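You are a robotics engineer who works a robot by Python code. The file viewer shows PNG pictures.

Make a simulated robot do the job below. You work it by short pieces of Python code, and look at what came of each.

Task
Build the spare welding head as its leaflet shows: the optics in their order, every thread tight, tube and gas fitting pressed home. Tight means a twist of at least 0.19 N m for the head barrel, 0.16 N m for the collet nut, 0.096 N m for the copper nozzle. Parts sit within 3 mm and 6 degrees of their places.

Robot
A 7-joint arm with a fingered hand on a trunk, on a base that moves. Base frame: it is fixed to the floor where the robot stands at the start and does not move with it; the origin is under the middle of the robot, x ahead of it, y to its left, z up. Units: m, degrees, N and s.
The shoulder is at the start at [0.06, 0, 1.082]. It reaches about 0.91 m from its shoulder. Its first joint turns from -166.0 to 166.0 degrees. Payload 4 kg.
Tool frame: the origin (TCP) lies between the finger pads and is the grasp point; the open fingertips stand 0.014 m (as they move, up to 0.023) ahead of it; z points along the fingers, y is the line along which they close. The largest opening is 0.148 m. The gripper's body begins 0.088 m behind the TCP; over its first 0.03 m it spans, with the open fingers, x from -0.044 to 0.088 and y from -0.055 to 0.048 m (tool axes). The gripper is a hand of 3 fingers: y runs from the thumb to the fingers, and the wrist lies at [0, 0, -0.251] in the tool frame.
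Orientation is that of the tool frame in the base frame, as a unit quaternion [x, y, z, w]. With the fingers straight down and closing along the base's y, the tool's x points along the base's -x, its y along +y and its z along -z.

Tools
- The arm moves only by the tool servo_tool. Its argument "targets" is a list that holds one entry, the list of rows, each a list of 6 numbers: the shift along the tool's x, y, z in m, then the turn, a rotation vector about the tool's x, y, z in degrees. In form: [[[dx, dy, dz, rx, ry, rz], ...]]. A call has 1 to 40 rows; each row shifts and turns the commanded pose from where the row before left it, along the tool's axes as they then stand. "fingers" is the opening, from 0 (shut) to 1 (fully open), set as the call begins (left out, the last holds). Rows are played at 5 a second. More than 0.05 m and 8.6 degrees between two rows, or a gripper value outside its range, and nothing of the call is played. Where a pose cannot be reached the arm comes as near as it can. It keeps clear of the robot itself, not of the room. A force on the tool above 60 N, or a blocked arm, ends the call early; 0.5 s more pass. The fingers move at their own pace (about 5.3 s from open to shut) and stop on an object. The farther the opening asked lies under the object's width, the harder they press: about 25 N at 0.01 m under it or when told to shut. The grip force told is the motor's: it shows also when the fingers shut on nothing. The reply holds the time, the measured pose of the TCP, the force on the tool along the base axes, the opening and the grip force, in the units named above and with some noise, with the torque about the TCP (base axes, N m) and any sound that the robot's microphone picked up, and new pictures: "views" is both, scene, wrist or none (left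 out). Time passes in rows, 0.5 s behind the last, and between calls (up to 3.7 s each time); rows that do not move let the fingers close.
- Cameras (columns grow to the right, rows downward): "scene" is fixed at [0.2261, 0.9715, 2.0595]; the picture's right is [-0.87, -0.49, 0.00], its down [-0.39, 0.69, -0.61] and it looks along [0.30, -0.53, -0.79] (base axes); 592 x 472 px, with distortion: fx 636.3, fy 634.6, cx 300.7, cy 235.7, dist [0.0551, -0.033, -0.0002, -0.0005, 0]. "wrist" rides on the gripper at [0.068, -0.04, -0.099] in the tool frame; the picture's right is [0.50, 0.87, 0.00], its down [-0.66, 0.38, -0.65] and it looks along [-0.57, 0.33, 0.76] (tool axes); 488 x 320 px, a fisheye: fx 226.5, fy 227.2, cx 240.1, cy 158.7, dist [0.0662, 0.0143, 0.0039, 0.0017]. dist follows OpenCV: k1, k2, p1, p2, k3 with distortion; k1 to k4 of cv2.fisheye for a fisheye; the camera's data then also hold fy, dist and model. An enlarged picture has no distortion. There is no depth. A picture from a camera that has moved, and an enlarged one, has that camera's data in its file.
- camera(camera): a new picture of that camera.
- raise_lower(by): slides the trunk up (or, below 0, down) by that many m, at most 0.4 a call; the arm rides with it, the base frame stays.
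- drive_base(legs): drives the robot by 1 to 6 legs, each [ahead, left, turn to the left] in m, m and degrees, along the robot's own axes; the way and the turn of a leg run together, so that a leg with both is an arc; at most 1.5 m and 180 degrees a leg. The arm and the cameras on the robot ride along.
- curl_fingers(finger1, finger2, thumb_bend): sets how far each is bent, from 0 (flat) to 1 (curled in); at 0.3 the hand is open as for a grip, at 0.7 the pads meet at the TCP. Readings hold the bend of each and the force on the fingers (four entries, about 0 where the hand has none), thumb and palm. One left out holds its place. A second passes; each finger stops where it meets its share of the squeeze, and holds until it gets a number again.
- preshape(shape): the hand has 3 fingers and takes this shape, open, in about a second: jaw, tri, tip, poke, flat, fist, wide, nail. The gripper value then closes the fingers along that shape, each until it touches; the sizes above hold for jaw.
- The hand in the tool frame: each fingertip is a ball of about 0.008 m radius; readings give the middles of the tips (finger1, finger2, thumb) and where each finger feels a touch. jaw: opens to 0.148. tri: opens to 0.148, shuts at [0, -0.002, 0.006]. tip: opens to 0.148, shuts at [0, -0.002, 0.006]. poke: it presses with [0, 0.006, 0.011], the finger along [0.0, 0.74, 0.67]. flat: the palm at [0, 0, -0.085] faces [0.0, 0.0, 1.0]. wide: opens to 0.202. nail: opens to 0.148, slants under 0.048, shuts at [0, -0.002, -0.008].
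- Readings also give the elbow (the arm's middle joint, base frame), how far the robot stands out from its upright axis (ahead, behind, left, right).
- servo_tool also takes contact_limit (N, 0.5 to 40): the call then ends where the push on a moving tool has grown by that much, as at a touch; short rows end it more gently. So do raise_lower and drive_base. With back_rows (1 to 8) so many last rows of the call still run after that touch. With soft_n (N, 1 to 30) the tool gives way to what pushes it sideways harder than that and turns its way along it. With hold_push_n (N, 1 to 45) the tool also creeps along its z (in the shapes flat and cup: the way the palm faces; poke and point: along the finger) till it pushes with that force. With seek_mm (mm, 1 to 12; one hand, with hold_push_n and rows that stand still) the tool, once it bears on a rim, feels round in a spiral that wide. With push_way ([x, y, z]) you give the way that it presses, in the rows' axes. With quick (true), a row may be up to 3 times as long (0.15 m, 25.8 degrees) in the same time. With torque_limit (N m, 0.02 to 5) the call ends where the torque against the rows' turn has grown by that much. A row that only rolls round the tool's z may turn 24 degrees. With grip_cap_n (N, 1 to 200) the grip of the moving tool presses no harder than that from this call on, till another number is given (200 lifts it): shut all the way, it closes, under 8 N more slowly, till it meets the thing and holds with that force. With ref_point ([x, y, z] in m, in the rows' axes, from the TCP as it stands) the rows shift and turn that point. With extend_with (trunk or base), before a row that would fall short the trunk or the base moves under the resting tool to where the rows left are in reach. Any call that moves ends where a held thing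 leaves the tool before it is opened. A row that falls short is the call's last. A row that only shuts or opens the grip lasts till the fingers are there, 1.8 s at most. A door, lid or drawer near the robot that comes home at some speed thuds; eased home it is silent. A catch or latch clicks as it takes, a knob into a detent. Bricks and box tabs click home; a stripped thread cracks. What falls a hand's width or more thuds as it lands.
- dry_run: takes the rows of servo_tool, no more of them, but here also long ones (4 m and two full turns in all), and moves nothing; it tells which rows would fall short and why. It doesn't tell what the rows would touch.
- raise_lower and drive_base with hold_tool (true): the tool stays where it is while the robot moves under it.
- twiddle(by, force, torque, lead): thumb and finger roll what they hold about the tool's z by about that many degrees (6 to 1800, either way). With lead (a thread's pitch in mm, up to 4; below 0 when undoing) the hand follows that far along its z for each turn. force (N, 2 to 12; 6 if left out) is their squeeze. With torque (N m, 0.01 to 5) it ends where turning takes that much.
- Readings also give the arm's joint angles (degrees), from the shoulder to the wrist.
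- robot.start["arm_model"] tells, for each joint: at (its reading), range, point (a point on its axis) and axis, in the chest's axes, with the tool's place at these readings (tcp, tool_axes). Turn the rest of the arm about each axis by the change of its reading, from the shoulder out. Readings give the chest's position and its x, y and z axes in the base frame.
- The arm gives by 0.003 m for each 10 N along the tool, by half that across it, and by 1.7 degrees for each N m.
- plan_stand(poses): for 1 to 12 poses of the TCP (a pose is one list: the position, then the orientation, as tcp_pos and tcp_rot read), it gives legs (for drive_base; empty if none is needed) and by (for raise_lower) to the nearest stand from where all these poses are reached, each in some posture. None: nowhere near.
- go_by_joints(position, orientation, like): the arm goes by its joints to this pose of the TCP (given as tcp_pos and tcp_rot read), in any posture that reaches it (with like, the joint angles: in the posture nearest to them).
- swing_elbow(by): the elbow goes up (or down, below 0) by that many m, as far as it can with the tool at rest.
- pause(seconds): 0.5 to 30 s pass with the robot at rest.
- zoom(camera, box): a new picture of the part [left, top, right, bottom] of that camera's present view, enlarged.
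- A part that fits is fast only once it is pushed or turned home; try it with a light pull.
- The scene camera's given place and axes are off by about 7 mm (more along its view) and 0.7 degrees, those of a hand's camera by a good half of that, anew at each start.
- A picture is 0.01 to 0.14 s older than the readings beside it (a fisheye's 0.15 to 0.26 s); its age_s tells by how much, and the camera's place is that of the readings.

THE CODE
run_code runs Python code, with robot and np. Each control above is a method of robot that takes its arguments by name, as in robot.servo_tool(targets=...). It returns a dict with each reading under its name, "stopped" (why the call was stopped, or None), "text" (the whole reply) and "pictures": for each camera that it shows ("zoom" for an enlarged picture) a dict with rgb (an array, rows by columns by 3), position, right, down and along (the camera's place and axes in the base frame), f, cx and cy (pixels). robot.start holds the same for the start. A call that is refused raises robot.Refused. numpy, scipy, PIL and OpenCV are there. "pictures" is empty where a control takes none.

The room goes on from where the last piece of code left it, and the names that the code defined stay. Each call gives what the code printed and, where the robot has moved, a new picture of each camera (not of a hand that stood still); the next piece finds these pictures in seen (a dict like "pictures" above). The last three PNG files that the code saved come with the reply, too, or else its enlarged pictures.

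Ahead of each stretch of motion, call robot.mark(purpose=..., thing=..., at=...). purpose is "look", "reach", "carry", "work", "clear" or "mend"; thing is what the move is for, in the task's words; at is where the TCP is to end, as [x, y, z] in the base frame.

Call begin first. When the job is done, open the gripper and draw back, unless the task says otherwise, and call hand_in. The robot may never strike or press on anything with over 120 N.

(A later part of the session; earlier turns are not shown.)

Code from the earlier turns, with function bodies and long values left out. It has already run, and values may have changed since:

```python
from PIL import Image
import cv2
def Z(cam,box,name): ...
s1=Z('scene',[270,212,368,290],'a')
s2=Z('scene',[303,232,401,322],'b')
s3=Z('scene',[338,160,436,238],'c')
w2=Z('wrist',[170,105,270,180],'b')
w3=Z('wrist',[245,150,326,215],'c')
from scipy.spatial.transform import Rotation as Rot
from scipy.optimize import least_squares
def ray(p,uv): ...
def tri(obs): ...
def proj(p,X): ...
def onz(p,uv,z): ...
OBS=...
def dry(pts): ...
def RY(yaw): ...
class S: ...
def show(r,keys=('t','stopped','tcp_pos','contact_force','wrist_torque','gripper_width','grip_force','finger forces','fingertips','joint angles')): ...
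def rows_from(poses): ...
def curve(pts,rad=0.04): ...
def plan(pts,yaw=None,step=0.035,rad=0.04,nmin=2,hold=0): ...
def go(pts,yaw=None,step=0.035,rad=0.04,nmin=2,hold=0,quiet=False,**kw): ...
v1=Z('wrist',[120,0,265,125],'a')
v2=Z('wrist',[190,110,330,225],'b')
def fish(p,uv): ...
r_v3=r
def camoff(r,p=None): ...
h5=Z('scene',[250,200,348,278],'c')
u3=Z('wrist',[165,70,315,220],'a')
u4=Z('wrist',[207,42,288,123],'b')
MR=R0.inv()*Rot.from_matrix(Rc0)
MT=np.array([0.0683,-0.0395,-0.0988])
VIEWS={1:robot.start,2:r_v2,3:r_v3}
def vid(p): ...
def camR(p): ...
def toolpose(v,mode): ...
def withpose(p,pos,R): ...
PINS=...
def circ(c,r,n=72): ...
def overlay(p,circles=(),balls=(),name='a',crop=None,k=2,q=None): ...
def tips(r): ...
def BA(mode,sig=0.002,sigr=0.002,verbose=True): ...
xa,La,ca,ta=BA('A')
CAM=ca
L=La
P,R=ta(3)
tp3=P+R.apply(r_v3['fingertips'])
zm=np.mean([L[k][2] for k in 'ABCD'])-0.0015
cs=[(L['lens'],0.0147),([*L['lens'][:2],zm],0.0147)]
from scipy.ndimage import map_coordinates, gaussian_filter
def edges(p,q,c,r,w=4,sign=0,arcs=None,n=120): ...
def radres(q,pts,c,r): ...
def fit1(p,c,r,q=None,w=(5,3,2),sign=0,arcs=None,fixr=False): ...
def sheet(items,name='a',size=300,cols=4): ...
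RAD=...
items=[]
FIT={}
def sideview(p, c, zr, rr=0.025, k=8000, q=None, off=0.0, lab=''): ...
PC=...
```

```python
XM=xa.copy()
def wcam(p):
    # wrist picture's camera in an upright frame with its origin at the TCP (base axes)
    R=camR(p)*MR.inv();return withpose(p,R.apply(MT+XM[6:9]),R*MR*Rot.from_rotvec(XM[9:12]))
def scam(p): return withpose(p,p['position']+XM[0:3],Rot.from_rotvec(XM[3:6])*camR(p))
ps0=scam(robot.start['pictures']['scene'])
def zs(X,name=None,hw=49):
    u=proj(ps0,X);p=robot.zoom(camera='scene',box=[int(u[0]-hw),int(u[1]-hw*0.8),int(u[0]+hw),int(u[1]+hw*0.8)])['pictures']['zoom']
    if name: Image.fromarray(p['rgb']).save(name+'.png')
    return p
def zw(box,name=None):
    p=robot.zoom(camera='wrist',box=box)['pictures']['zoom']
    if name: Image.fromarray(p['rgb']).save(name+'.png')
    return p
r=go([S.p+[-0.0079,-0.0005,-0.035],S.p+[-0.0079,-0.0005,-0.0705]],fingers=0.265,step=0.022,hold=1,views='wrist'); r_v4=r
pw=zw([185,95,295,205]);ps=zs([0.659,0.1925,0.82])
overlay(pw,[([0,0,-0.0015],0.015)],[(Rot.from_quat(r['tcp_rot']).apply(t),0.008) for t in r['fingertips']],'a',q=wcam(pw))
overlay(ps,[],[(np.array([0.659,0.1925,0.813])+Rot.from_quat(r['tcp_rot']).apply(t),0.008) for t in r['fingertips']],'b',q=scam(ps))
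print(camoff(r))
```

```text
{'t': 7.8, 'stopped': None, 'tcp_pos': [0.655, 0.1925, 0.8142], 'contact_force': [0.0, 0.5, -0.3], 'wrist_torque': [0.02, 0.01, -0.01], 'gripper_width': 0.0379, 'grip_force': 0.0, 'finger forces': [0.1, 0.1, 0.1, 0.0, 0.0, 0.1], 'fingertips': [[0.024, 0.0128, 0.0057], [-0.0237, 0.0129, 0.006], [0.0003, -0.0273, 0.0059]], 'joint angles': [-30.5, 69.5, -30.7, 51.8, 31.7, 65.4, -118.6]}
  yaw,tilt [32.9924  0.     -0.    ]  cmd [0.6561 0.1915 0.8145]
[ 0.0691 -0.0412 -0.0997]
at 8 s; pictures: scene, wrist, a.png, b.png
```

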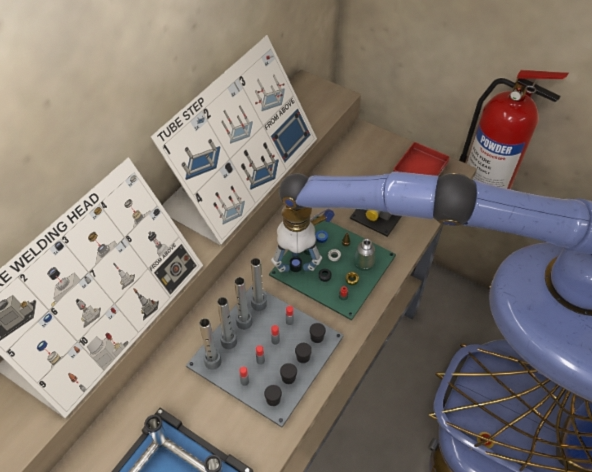

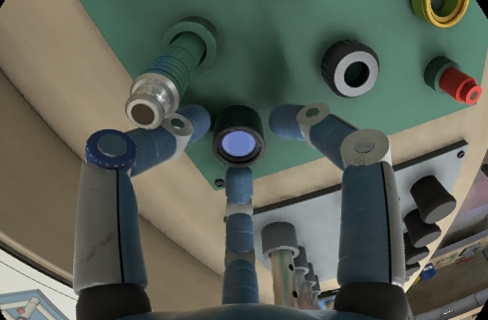

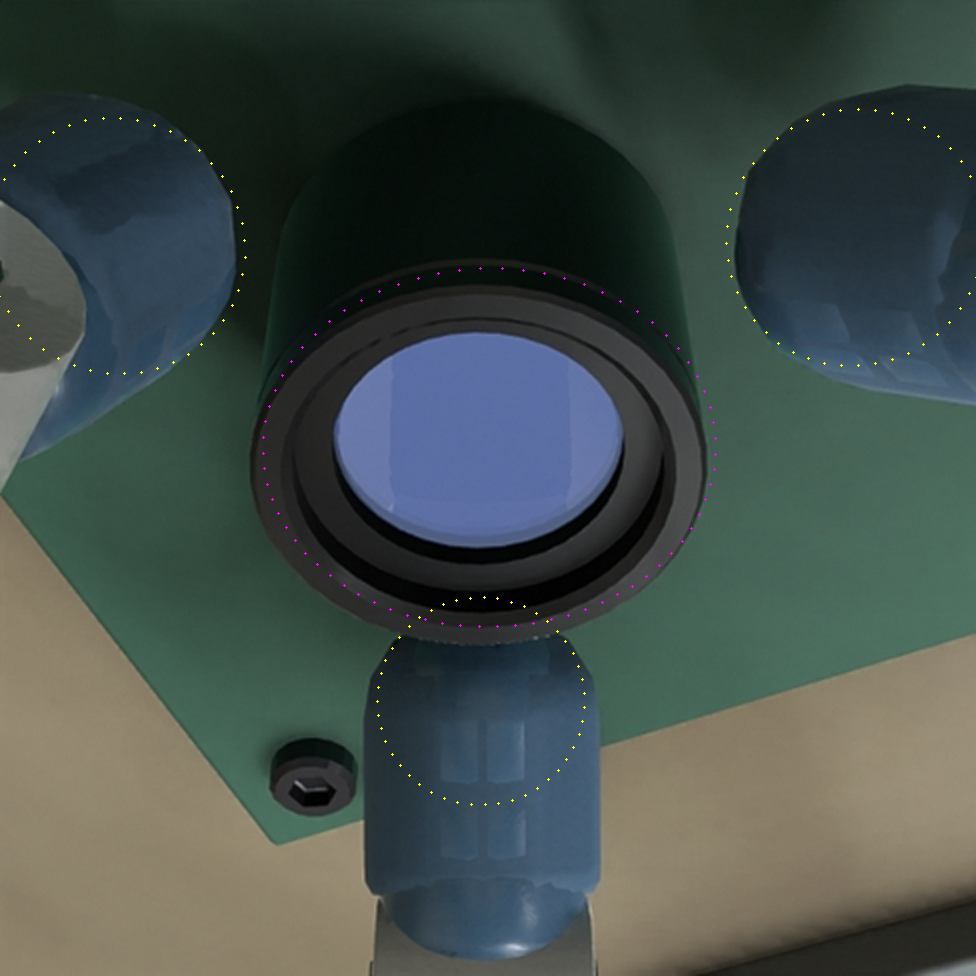

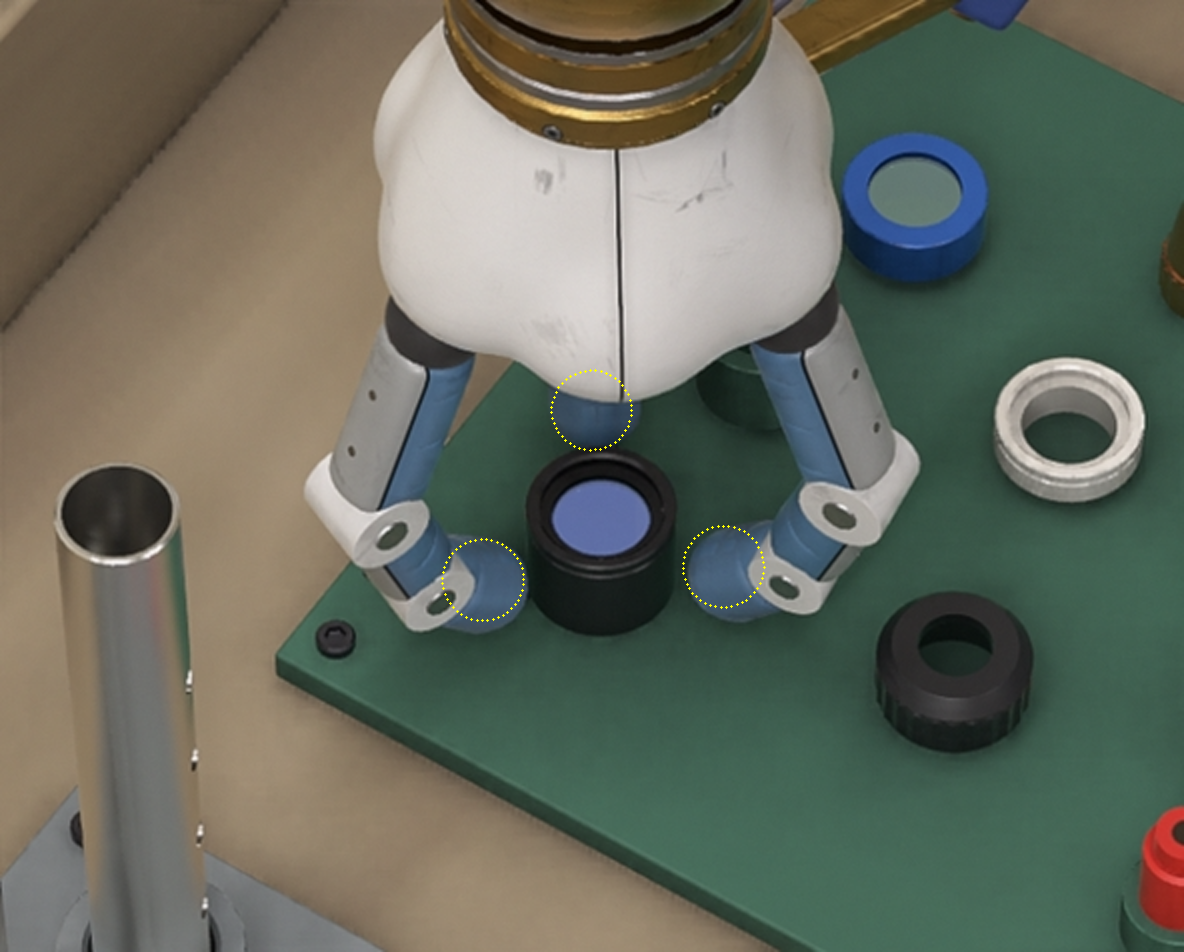

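```python
def fit3(obs,c,r,w=(6,3,2),fixz=False):
    # obs: (picture, camera, dz, radius, sign, arcs)
    c=np.array(c,float)
    for ww in w:
        E=[edges(p,q,c+[0,0,dz],rr,ww,sg,ar) for p,q,dz,rr,sg,ar in obs];z0=c[2]
        s=least_squares(lambda x:np.r_[np.concatenate([radres(o[1],e,x+[0,0,o[2]],o[3]) for o,e in zip(obs,E) if len(e)]),(x[2]-z0)*(1e6 if fixz else 0)],c,x_scale=0.001,loss='cauchy',f_scale=0.5);c=s.x
    return c,[len(e) for e in E],round(float(np.median(np.abs(s.fun))),2)
t1=pw;t2=zw([310,25,488,170],'b');t3=zw([110,50,200,140],'c');t4=ps
print(fit3([(pw,wcam(pw),0,0.015,0,[(75,150),(210,285)])],[0.001,0.001,-0.001],0))
r=robot.servo_tool(targets=[[[0]*6]*3],fingers=0.1,grip_cap_n=10,views='wrist');show(r);print(r['text'])
pw=zw([185,95,295,205])
c,*e=fit3([(pw,wcam(pw),0,0.015,0,[(75,150),(210,285)])],[0.0005,0.0005,-0.001],0);print(c,e)
overlay(pw,[(c,0.015)],[(Rot.from_quat(r['tcp_rot']).apply(t),0.008) for t in r['fingertips']],'a',q=wcam(pw))
```

```text
(array([ 0.0006, -0.0004,  0.0003]), [52], 0.29)
{'t': 8.9, 'stopped': None, 'tcp_pos': [0.6552, 0.1924, 0.8142], 'contact_force': [0.1, 0.0, 0.2], 'wrist_torque': [0.0, -0.03, 0.03], 'gripper_width': 0.0268, 'grip_force': 10.3, 'finger forces': [8.2, 8.1, 0.0, 0.0, 8.0, 0.1], 'fingertips': [[0.0181, 0.0103, 0.0053], [-0.0186, 0.0101, 0.0054], [-0.0004, -0.0191, 0.0054]], 'joint angles': [-30.5, 69.5, -30.7, 51.7, 31.7, 65.4, -118.6]}
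  yaw,tilt [32.9925 -0.1099  0.0325]  cmd [0.6561 0.1915 0.8145]
t: 8.9
tcp_pos: [0.6552, 0.1924, 0.8142]
tcp_rot: [-0.284, 0.959, 0.0, 0.001]
contact_force: [0.1, 0.0, 0.2]
mean force: [0.0, 0.24, 0.0]
wrist_torque: [0.0, -0.03, 0.03]
gripper_width: 0.0268
grip_force: 10.3
shape: jaw
bend: [0.64, 0.64, 0.63]
finger forces: [8.2, 8.1, 0.0, 0.0, 8.0, 0.1]
fingertips: [[0.0181, 0.0103, 0.0053], [-0.0186, 0.0101, 0.0054], [-0.0004, -0.0191, 0.0054]]
touch: [[0.0132, 0.0073, 0.0049], [-0.014, 0.0068, 0.0044], [0.0007, -0.0135, 0.0055]]
joint angles: [-30.5, 69.5, -30.7, 51.7, 31.7, 65.4, -118.6]
elbow: [0.3527, 0.151, 1.1721]
joints allow a turn about the tool's z of: [300.0, -70.0]
trunk travel left (down, up): [-0.517, 0.073]
robot x, y, heading: [-0.0004, 0.0014, 0.1]
stands out: [0.705, 0.285, 0.326, 0.261]
chest position: [-0.0, -0.0003, 1.0822]
chest axes: [[1.0, 0.0, -0.0002], [0.0, 1.0, -0.0001], [0.0002, 0.0001, 1.0]]
[ 0.0029  0.0049 -0.0066] [[47], 0.23]
at 9 s; pictures: scene, wrist, b.png, c.png, a.png
```

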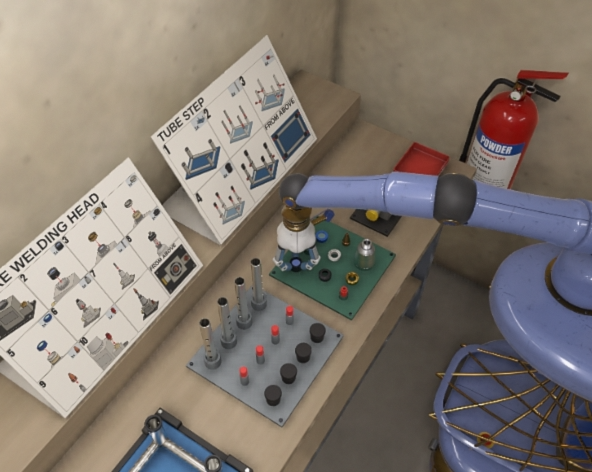

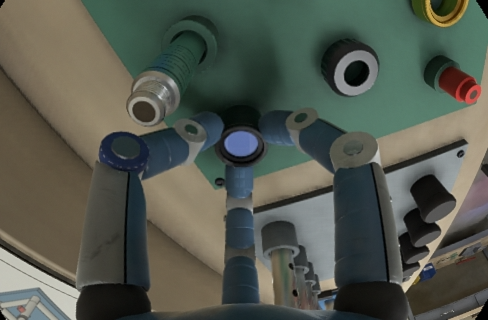

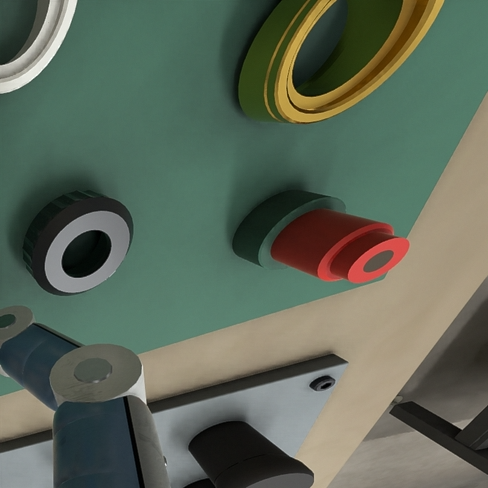

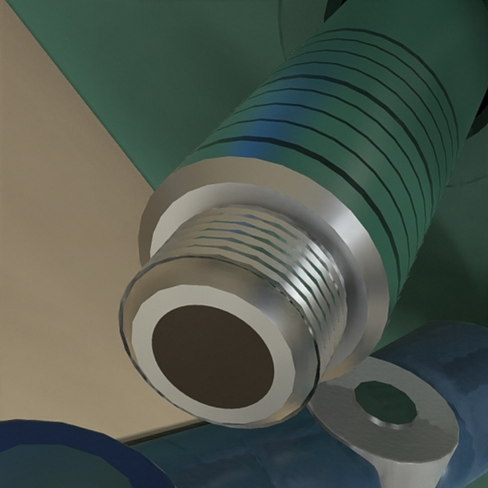

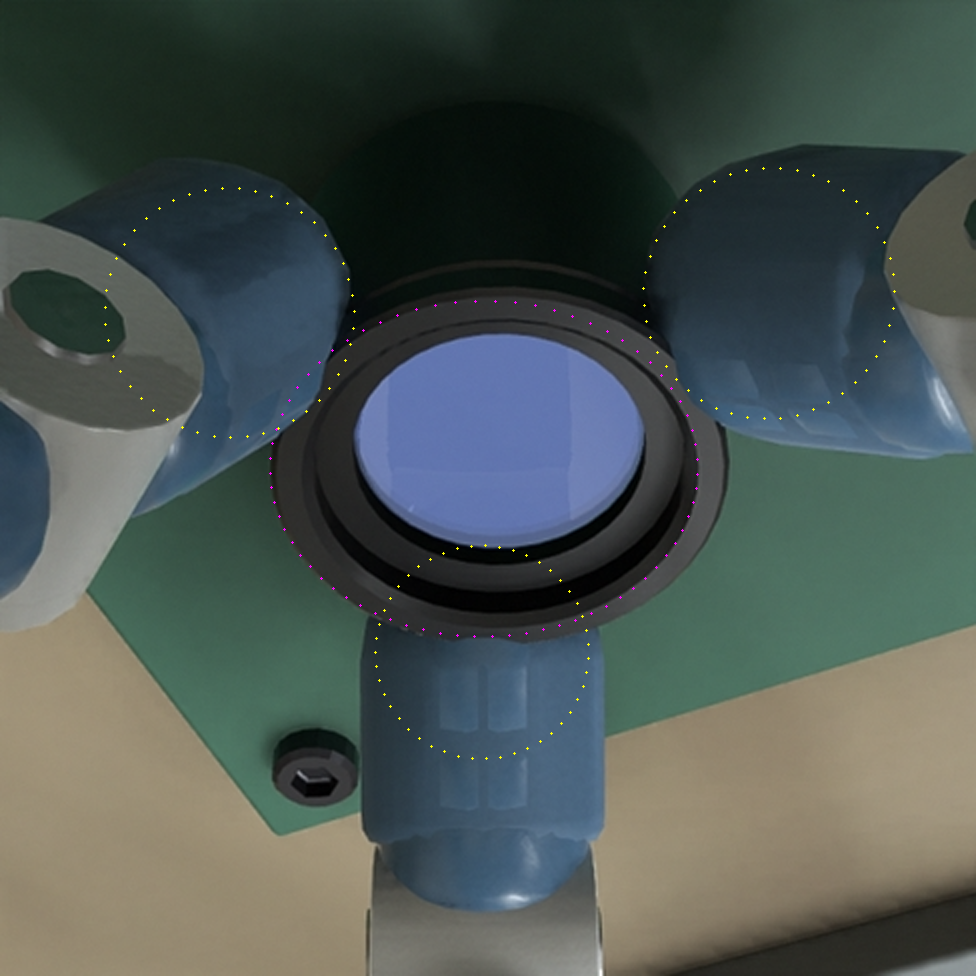

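```python
robot.mark(purpose='carry',thing='black lens cell (first of the optics)',at=[0.556,-0.087,0.89])
r=go([[S.p[0],S.p[1],0.935],[0.556,-0.087,0.935],[0.556,-0.087,0.909]],yaw=30,hold=2,views='wrist'); r_v5=r
pw=zw([180,55,300,175],'a');ps=zs([0.556,-0.087,0.885],'b');print(camoff(r))
```

```text
{'t': 12.8, 'stopped': None, 'tcp_pos': [0.5541, -0.0884, 0.9077], 'contact_force': [-0.4, 0.4, -0.6], 'wrist_torque': [-0.04, 0.0, -0.06], 'gripper_width': 0.0266, 'grip_force': 9.9, 'finger forces': [8.3, 8.0, 0.1, 0.0, 8.6, 0.0], 'fingertips': [[0.0181, 0.0103, 0.0053], [-0.0186, 0.0101, 0.0054], [-0.0004, -0.0191, 0.0054]], 'joint angles': [-16.2, 41.9, -38.0, 92.8, 29.5, 55.8, -151.7]}
  yaw,tilt [30.0177 -0.0593 -0.2213]  cmd [ 0.556 -0.087  0.909]
[ 0.0676 -0.0411 -0.0989]
at 13 s; pictures: scene, wrist, a.png, b.png
```

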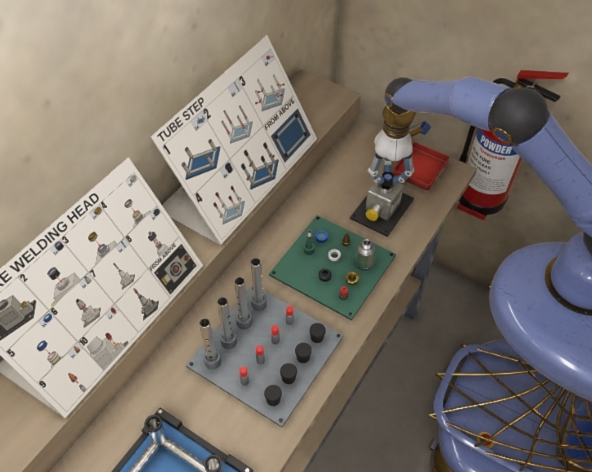

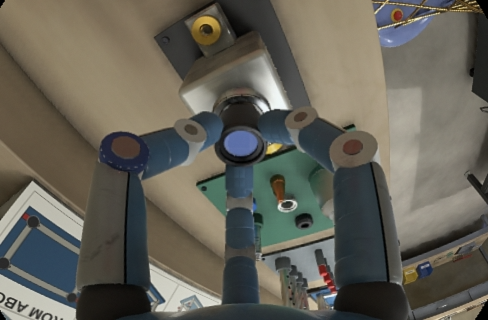

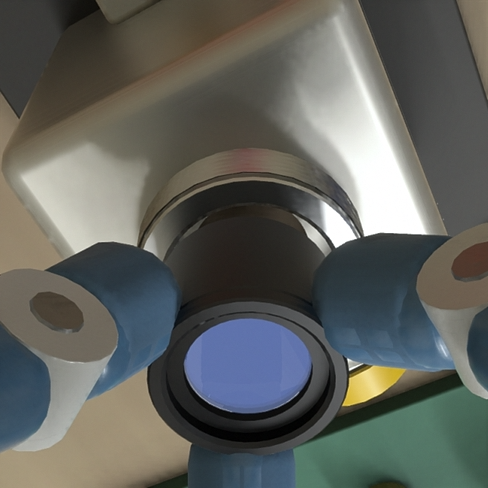

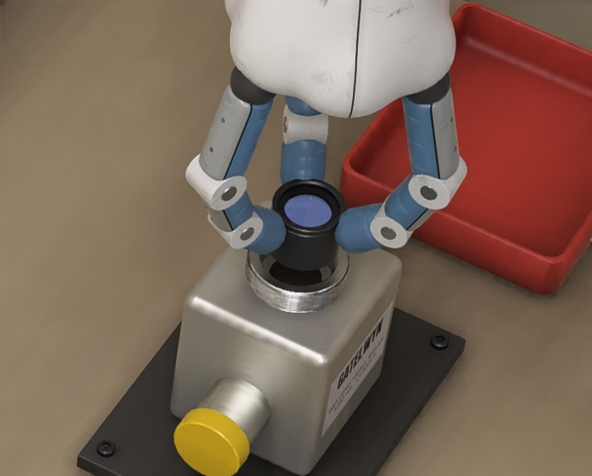

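```python
def side2(p,q,c,zr,rr=0.026,k=12000,marks=(),off=0.0,gam=0.7):
    v=q['position'][:2]-np.array(c[:2]);v/=np.linalg.norm(v);e=np.array([-v[1],v[0]])
    xs=np.arange(-rr,rr,1/k);zs_=np.arange(zr[1],zr[0],-1/k);X,Zz=np.meshgrid(xs,zs_)
    P=np.dstack([c[0]+off*v[0]+X*e[0],c[1]+off*v[1]+X*e[1],Zz]);U=proj(q,P).astype(np.float32)
    im=cv2.remap(p['rgb'],U[...,0],U[...,1],cv2.INTER_CUBIC);im=(255*(im/255.)**gam).astype(np.uint8)
    D=np.linalg.norm(q['position'][:2]-np.array(c[:2]))
    for m in marks:
        for s in(-1,1): im[::6,int(round((rr+s*m*(D-off)/np.sqrt(D*D-m*m))*k))]=(255,0,255)
    for z in range(int(np.ceil(zr[0]*1000)),int(zr[1]*1000)+1):
        y=int((zr[1]-z/1000)*k);x=len(xs)//2
        cv2.line(im,(x-(8 if z%5==0 else 2),y),(x+(8 if z%5==0 else 2),y),(255,0,255),1)
        if z%5==0: cv2.putText(im,str(z),(2,y+4),0,0.4,(255,255,0),1)
    return im
def lat(q,c):
    v=q['position'][:2]-np.array(c[:2]);v/=np.linalg.norm(v);return np.array([-v[1],v[0]])
qs=scam(ps);qw=wcam(pw)
ns,rn,pts1,e1=fit1(s3,[0.556,-0.087,0.865],0.0112,q=scam(s3),arcs=[(80,280)],sign=1);print('hole scene',ns,rn,e1)
for p in (w2,v1): print('hole',fit1(p,[0.556,-0.087,0.865],0.0112,arcs=[(80,280)],sign=1)[:2])
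gs,rg,pts2,e2=fit1(ps,onz(qs,(308,210),0.903),0.0095,q=qs,sign=-1);print('glass scene',gs,rg,e2)
gw,rgw,pts3,e3=fit1(pw,onz(qw,(248,366),-0.004),0.0095,q=qw,sign=-1);print('glass wrist',gw,rgw,e3)
nw,rnw,pts4,e4=fit1(pw,[0.0,0.0,-0.0315],0.0205,q=qw,w=(8,4,2),arcs=[(-65,65)]);print('neck wrist',nw,rnw,e4)
overlay(pw,[(gw,rgw),(nw,rnw)],[],'a',q=qw)
Image.fromarray(np.hstack([side2(ps,qs,ns,(0.86,0.925),marks=(0.015,0.021))[:770],side2(pw,qw,gw,(-0.055,0.01),marks=(0.015,0.021))[:770]])).save('b.png')
print(lat(qs,ns),lat(qw,gw))
```

```text
hole scene [ 0.5556 -0.0873  0.865 ] 0.01092033219102076 0.0161205526666965
hole (array([ 0.5568, -0.0866,  0.865 ]), np.float64(0.01096323872881771))
hole (array([ 0.5562, -0.0864,  0.865 ]), np.float64(0.011066510566637952))
glass scene [ 0.5554 -0.0889  0.903 ] 0.009241128955840026 0.3025542937339776
glass wrist [-0.0005  0.0001 -0.004 ] 0.009653177956270999 0.29995597348191494
neck wrist [ 0.0024  0.0028 -0.0315] 0.022592536548428622 0.5371266877486617
[-0.9547 -0.2976] [ 0.8721 -0.4893]
at 13 s; pictures: a.png, b.png
```

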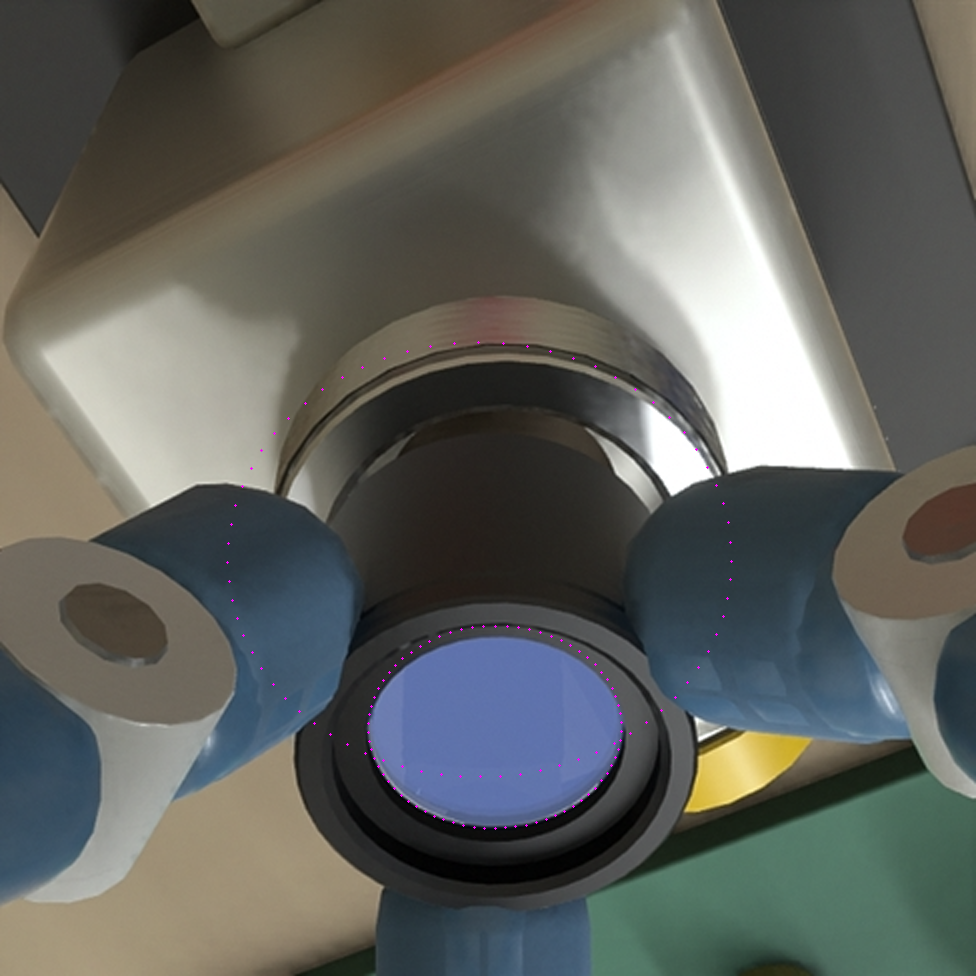

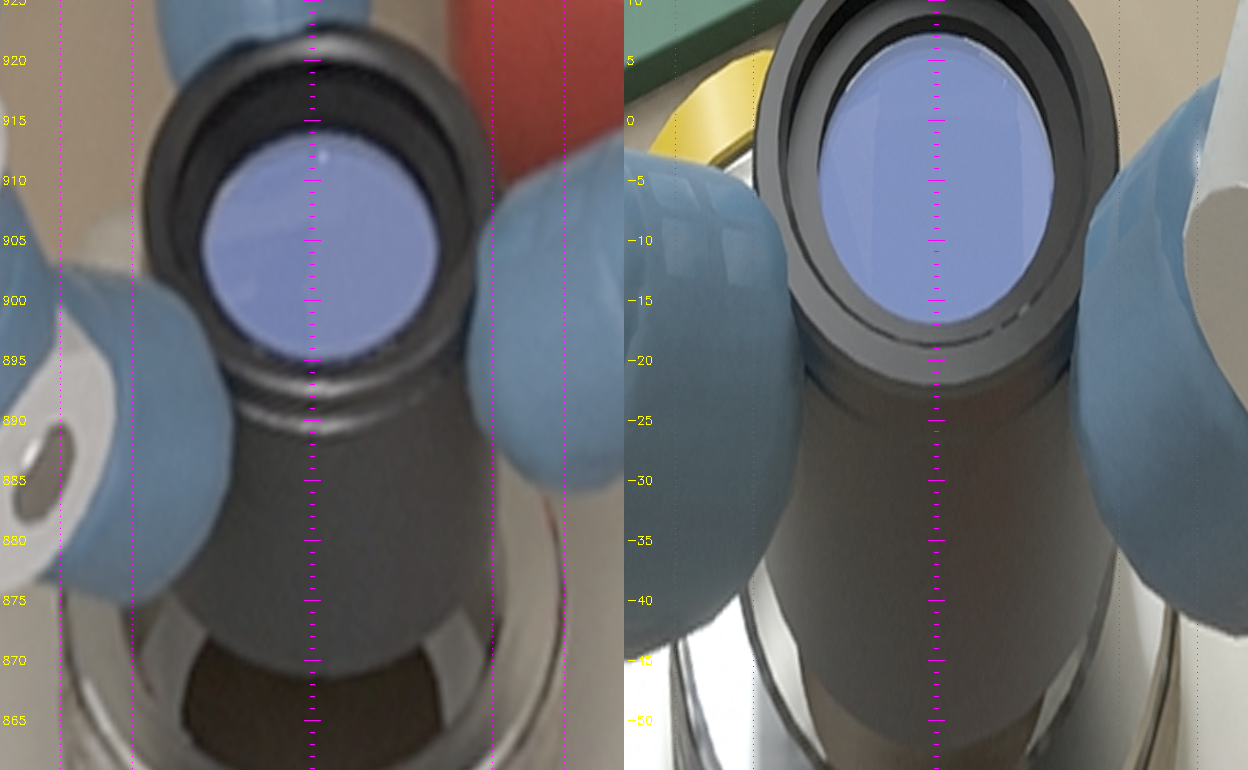

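```python
port_pic=zw([160,0,250,70]); pw5=pw
a=S.p+[0.0002,0.0018,-0.002]
r=go([a,a+[0,0,-0.0165]],step=0.003,rad=0.001,contact_limit=3,views='wrist');print(r['text'][:200])
pw=zw([180,55,300,175],'a');ps=zs([0.556,-0.087,0.885],'b')
Image.fromarray(side2(ps,scam(ps),ns,(0.85,0.915),marks=(0.015,0.021))).save('c.png')
```

```text
{'t': 15.2, 'stopped': "stopped in row 9: the force on the tool changed by as much as was asked; the commanded pose now lies on the row's line, as far along as the tool got", 'tcp_pos': [0.5556, -0.0852, 0.8912], 'contact_force': [-1.0, -0.4, 1.8], 'wrist_torque': [0.02, 0.03, 0.04], 'gripper_width': 0.0265, 'grip_force': 9.9, 'finger forces': [9.8, 9.0, 0.0, 0.0, 8.6, 0.1], 'fingertips': [[0.0181, 0.0103, 0.0053], [-0.0164, 0.0095, 0.0057], [-0.0004, -0.0191, 0.0054]], 'joint angles': [-15.7, 43.3, -36.7, 93.2, 30.2, 53.9, -151.9]}
  yaw,tilt [30.0177 -0.0593 -0.2213]  cmd [ 0.5556 -0.0852  0.8912]
t: 15.2
tcp_pos: [0.5556, -0.0852, 0.8912]
tcp_rot: [-0.259, 0.966, -0.002, 0.0]
contact_force: [-1.0, -0.4, 1.8]
wrist_torque: [0.02, 0.03, 0.04]
gripper_width: 0.0265
grip_force: 9.9
shape: jaw
bend
at 15 s; pictures: scene, wrist, a.png, b.png, c.png
```

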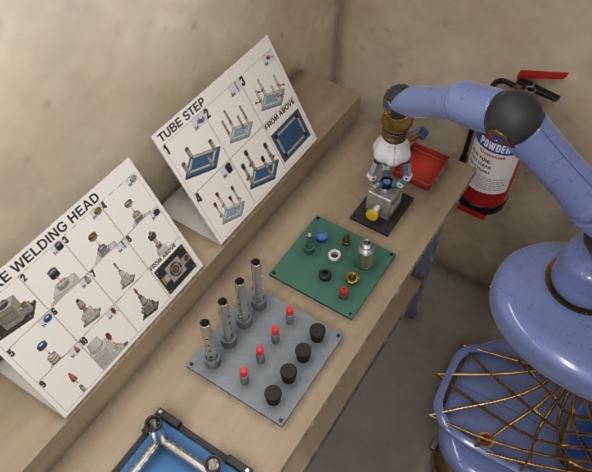

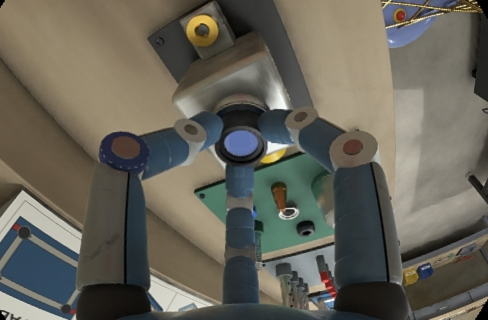

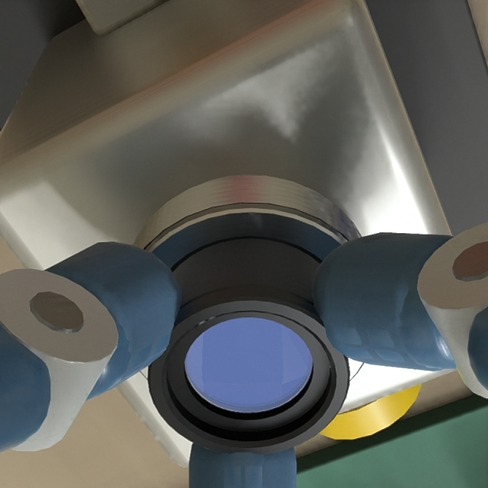

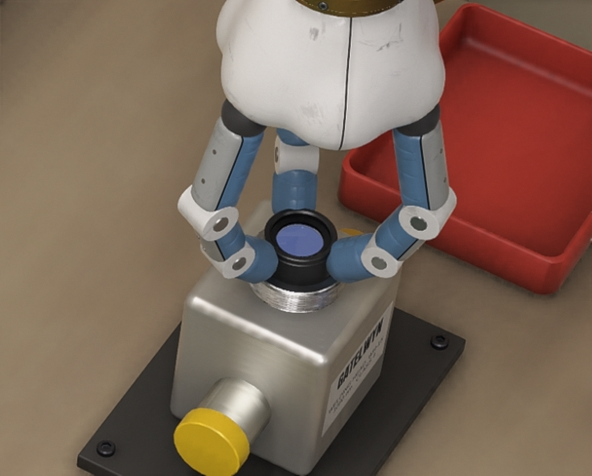

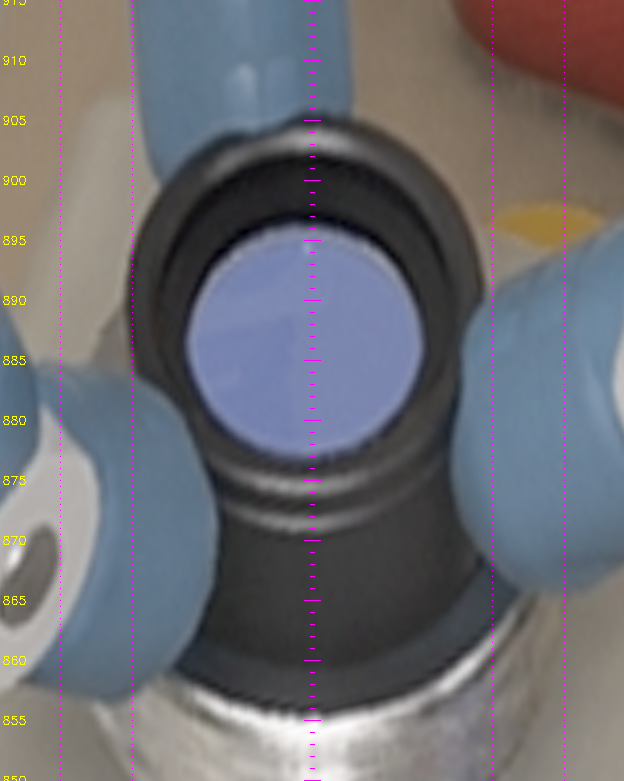

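```python
S.p=np.array([0.5562,-0.0852,0.8920])
A=side2(s2,scam(s2),PC['barrel'],(0.755,0.89),rr=0.032,k=7000,marks=(0.0105,0.02,0.026))
B=side2(s1,scam(s1),PC['tube'],(0.755,0.89),rr=0.018,k=7000,marks=(0.005,0.007,0.013))
C=side2(s1,scam(s1),PC['noz'],(0.755,0.89),rr=0.018,k=7000,marks=(0.003,0.0105))
D=side2(s2,scam(s2),PC['fit'],(0.755,0.89),rr=0.018,k=7000,marks=(0.008,0.0115))
E=side2(w3,CAM(w3),PC['barrel'],(0.755,0.89),rr=0.032,k=7000,marks=(0.0105,0.02,0.026))
F=side2(v2,CAM(v2),PC['tube'],(0.755,0.89),rr=0.018,k=7000,marks=(0.005,0.007,0.013))
G=side2(v2,CAM(v2),PC['noz'],(0.755,0.89),rr=0.018,k=7000,marks=(0.003,0.0105))
H=side2(w3,CAM(w3),PC['fit'],(0.755,0.89),rr=0.018,k=7000,marks=(0.008,0.0115))
Image.fromarray(np.hstack([A,B,C,D])).save('a.png');Image.fromarray(np.hstack([E,F,G,H])).save('b.png')
```

```text
at 15 s; pictures: a.png, b.png
```

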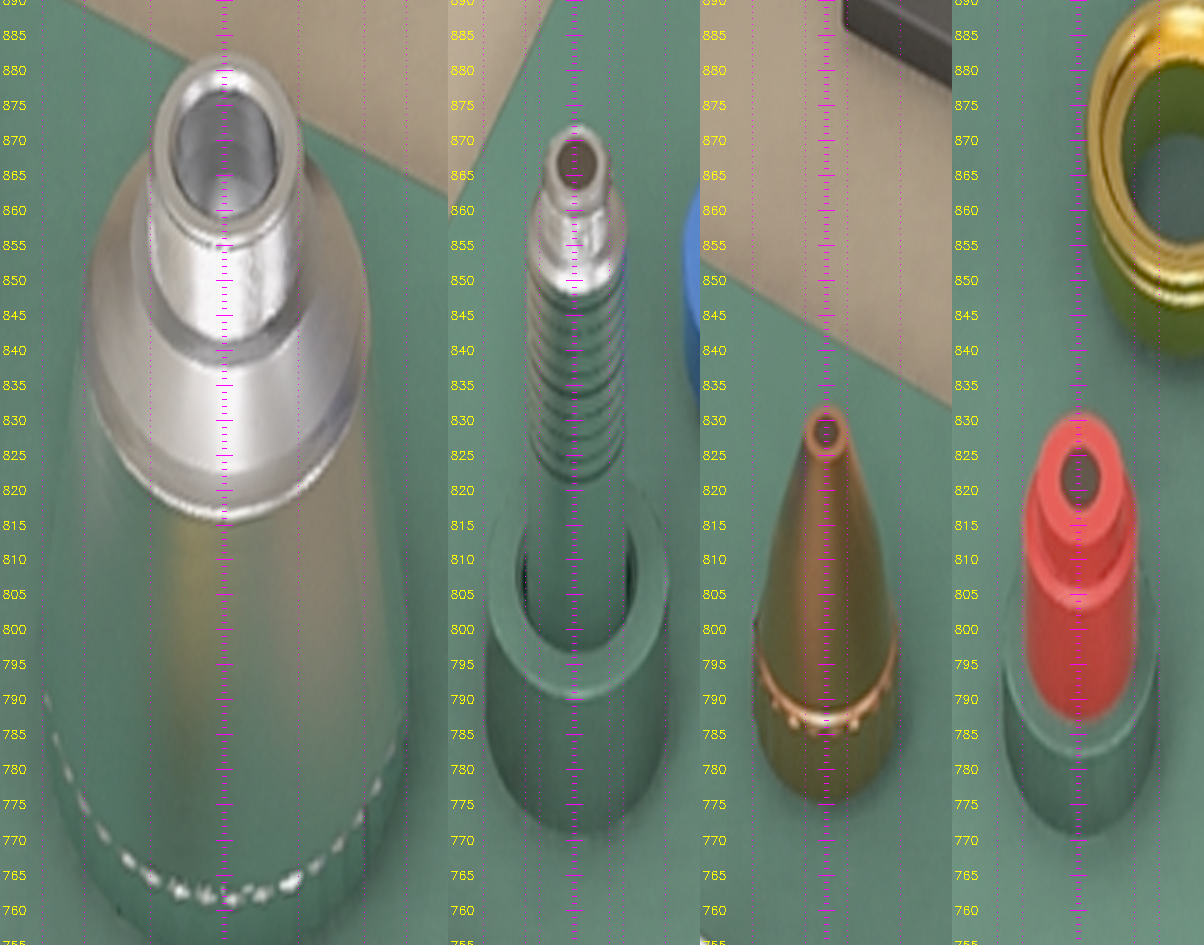

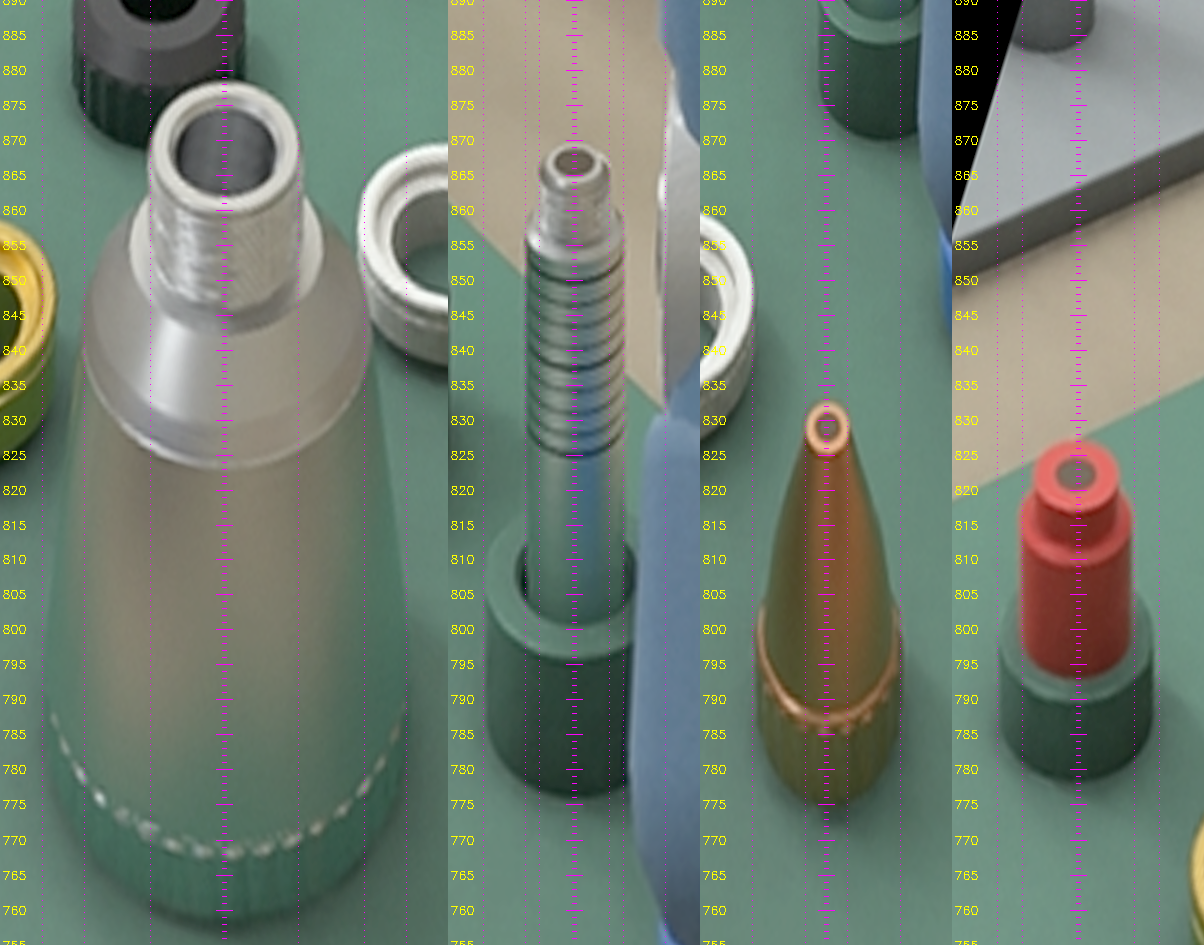

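```python
PC['barrel']=[0.5207,0.0974];PC['fit']=[0.5203,0.2103]
ZM=0.7885
PROF={'barrel':[(0,26),(10,26),(55,20),(67,13),(68,10.5),(82,10.5)],'tube':[(0,13),(20,13),(20.1,7),(70,7),(78,5)],'noz':[(0,10),(12,10),(40,3)],'fit':[(0,11),(10,11),(10.1,8),(27,8),(34,6)],
'nut':[(0,15.5),(11,15.5),(16,12)],'gold':[(0,15),(14,15)],'white':[(0,15),(11,15)],'blue':[(0,15),(14,15)],'holder':[(0,13),(20,13)]}
PC['holder']=PC['tube']
from scipy.spatial import cKDTree
def cloud(names):
    out=[]
    for k in names:
        pr=np.array(PROF[k])/1000
        for z in np.r_[np.arange(0,pr[-1,0],0.002),pr[:,0]]: out.append(circ([*PC[k],ZM+z],np.interp(z,pr[:,0],pr[:,1]),48))
    return np.vstack(out)
def handpts(op):
    d=(op-0.043)/2
    ch=np.array([(0.036,0.088,0.011),(0.056+0.6*d,0.044,0.013),(0.044+0.9*d,0.008,0.0105),(0.0295+d,-0.006,0.009)]);P=[]
    for a in(-90,30,150):
        for i in range(3):
            for t in np.linspace(0,1,12):
                rr,z,w=ch[i]*(1-t)+ch[i+1]*t;P.append((rr*np.cos(np.radians(a)),rr*np.sin(np.radians(a)),z,w))
    P.append((-0.068,-0.04,0.105,0.018));return np.array(P)
def clear(c,z,op,T,yaws):
    H=handpts(op);out={}
    for y in yaws:
        X=Rot.from_euler('z',y,degrees=True).apply(H[:,:3])+[c[0],c[1],z]
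        out[y]=round(1000*min((T.query(X+[0,0,dz])[0]-H[:,3]).min() for dz in np.arange(0,0.09,0.005)),1)
    return {k:float(v) for k,v in out.items()}
left=['gold','white','blue','barrel','tube','nut','noz','fit','holder']
for k,z,op in(('gold',0.804,0.038),('white',0.803,0.038),('blue',0.804,0.038),('barrel',0.803,0.06),('tube',0.85,0.025),('nut',0.803,0.04)):
    left.remove(k);print(k,clear(PC[k],z,op,cKDTree(cloud(left)),range(-60,61,6)))
```

```text
gold {-60: -10.6, -54: -10.5, -48: -8.1, -42: -4.2, -36: 0.1, -30: -3.4, -24: -8.6, -18: -11.8, -12: -11.9, -6: -12.2, 0: -11.9, 6: -12.0, 12: -11.7, 18: -10.4, 24: -5.3, 30: -0.3, 36: 4.1, 42: -0.3, 48: -4.6, 54: -8.4, 60: -10.6}
white {-60: -7.5, -54: -3.5, -48: 1.4, -42: 3.5, -36: 2.8, -30: -2.5, -24: -6.9, -18: -9.5, -12: -9.0, -6: -10.2, 0: -7.1, 6: -3.1, 12: 0.7, 18: 4.3, 24: -0.9, 30: -5.4, 36: -8.9, 42: -11.4, 48: -11.9, 54: -10.6, 60: -7.5}
blue {-60: -10.1, -54: -6.4, -48: -2.9, -42: 1.1, -36: 5.3, -30: 9.4, -24: 13.5, -18: 17.3, -12: 20.7, -6: 18.9, 0: 15.3, 6: 11.4, 12: 7.3, 18: 3.1, 24: -1.0, 30: -4.8, 36: -7.8, 42: -12.3, 48: -11.4, 54: -12.5, 60: -10.1}
barrel {-60: 0.3, -54: -0.5, -48: 1.6, -42: 5.4, -36: 9.5, -30: 14.2, -24: 19.2, -18: 24.3, -12: 29.3, -6: 34.2, 0: 37.3, 6: 34.2, 12: 31.8, 18: 30.4, 24: 27.0, 30: 21.9, 36: 16.8, 42: 12.0, 48: 7.5, 54: 3.5, 60: 0.3}
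tube {-60: 27.3, -54: 27.3, -48: 27.3, -42: 27.3, -36: 27.3, -30: 27.3, -24: 27.3, -18: 27.3, -12: 27.3, -6: 27.3, 0: 27.3, 6: 27.3, 12: 27.3, 18: 27.3, 24: 27.3, 30: 27.3, 36: 27.3, 42: 27.3, 48: 27.3, 54: 27.3, 60: 27.3}
nut {-60: 18.0, -54: 19.2, -48: 21.3, -42: 24.2, -36: 27.7, -30: 23.9, -24: 19.3, -18: 15.1, -12: 11.3, -6: 7.9, 0: 5.6, 6: 4.7, 12: 5.4, 18: 7.6, 24: 10.9, 30: 14.7, 36: 18.9, 42: 20.2, 48: 18.5, 54: 17.8, 60: 18.0}
at 15 s; pictures: none, as the robot has not moved
```

```python
def go(pts,yaw=None,step=0.035,rad=0.04,nmin=2,hold=0,pre=0,quiet=False,**kw):
    poses=[(S.p.copy(),S.R)]*pre+plan(pts,yaw,step,rad,nmin,hold);p0=S.p.copy()
    r=robot.servo_tool(targets=[rows_from(poses)],**kw)
    S.p,S.R=poses[-1];S.last=r
    if r['stopped']:
        pp=np.array([p0]+[p for p,_ in poses]);t=np.linspace(0,len(pp)-1,2000);dd=np.array([np.interp(t,range(len(pp)),pp[:,k]) for k in range(3)]).T
        i=np.argmin(np.linalg.norm(dd-(np.array(r['tcp_pos'])+[0,0,0.0005]),axis=1));S.p=dd[i];S.R=poses[max(0,int(round(t[i]))-1)][1]
    if not quiet: show(r)
    for ln in r['text'].split('\n'):
        if ln.split(':')[0] not in KNOWN: print('  >',ln)
    return r
KNOWN={l.split(':')[0] for l in robot.start['text'].split('\n')}
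robot.mark(purpose='clear',thing='black lens cell (first of the optics)',at=[0.556,-0.085,0.892])
r=robot.servo_tool(targets=[[[0]*6]],fingers=0.26);show(r)
robot.mark(purpose='reach',thing='gold ring (second of the optics)',at=[0.522,0.159,0.806])
r=go([[S.p[0],S.p[1],0.93],[0.522,0.159,0.93],[0.522,0.159,0.848]],yaw=36,rad=0.03,hold=2,views='wrist');r_v6=r
pw=zw([185,55,295,165],'a');ps=zs([0.5227,0.1598,0.83],'b');print(camoff(r))
pn=zs([0.556,-0.087,0.885]);Image.fromarray(side2(pn,scam(pn),ns,(0.85,0.915),marks=(0.015,0.021))).save('c.png')
```

```text
{'t': 16.7, 'stopped': None, 'tcp_pos': [0.5565, -0.0861, 0.8909], 'contact_force': [-0.5, -0.1, 0.2], 'wrist_torque': [-0.01, -0.01, -0.03], 'gripper_width': 0.0389, 'grip_force': 0.0, 'finger forces': [0.1, 0.1, 0.0, 0.0, 0.1, 0.0], 'fingertips': [[0.0243, 0.0138, 0.0047], [-0.023, 0.0136, 0.0053], [0.0006, -0.027, 0.0056]], 'joint angles': [-15.7, 43.4, -36.7, 93.0, 30.2, 53.9, -151.8]}
  yaw,tilt [30.0177 -0.0593 -0.2213]  cmd [ 0.5562 -0.0852  0.892 ]
{'t': 20.0, 'stopped': None, 'tcp_pos': [0.5224, 0.1603, 0.8486], 'contact_force': [-0.3, 0.4, 0.7], 'wrist_torque': [0.02, 0.02, 0.02], 'gripper_width': 0.0393, 'grip_force': 0.1, 'finger forces': [0.1, 0.0, 0.0, 0.0, 0.1, 0.0], 'fingertips': [[0.0243, 0.0138, 0.0047], [-0.023, 0.0136, 0.0053], [0.0006, -0.027, 0.0056]], 'joint angles': [-41.7, 44.7, -31.5, 97.9, 30.7, 46.1, -129.8]}
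  yaw,tilt [35.7469 -0.109   0.0352]  cmd [0.522 0.159 0.848]
  > mean force: [0.16, 0.12, 0.1]
  > joints allow a turn about the tool's z of: [320.0, -110.0]
[ 0.0698 -0.0393 -0.0996]
at 20 s; pictures: scene, wrist, a.png, b.png, c.png
```

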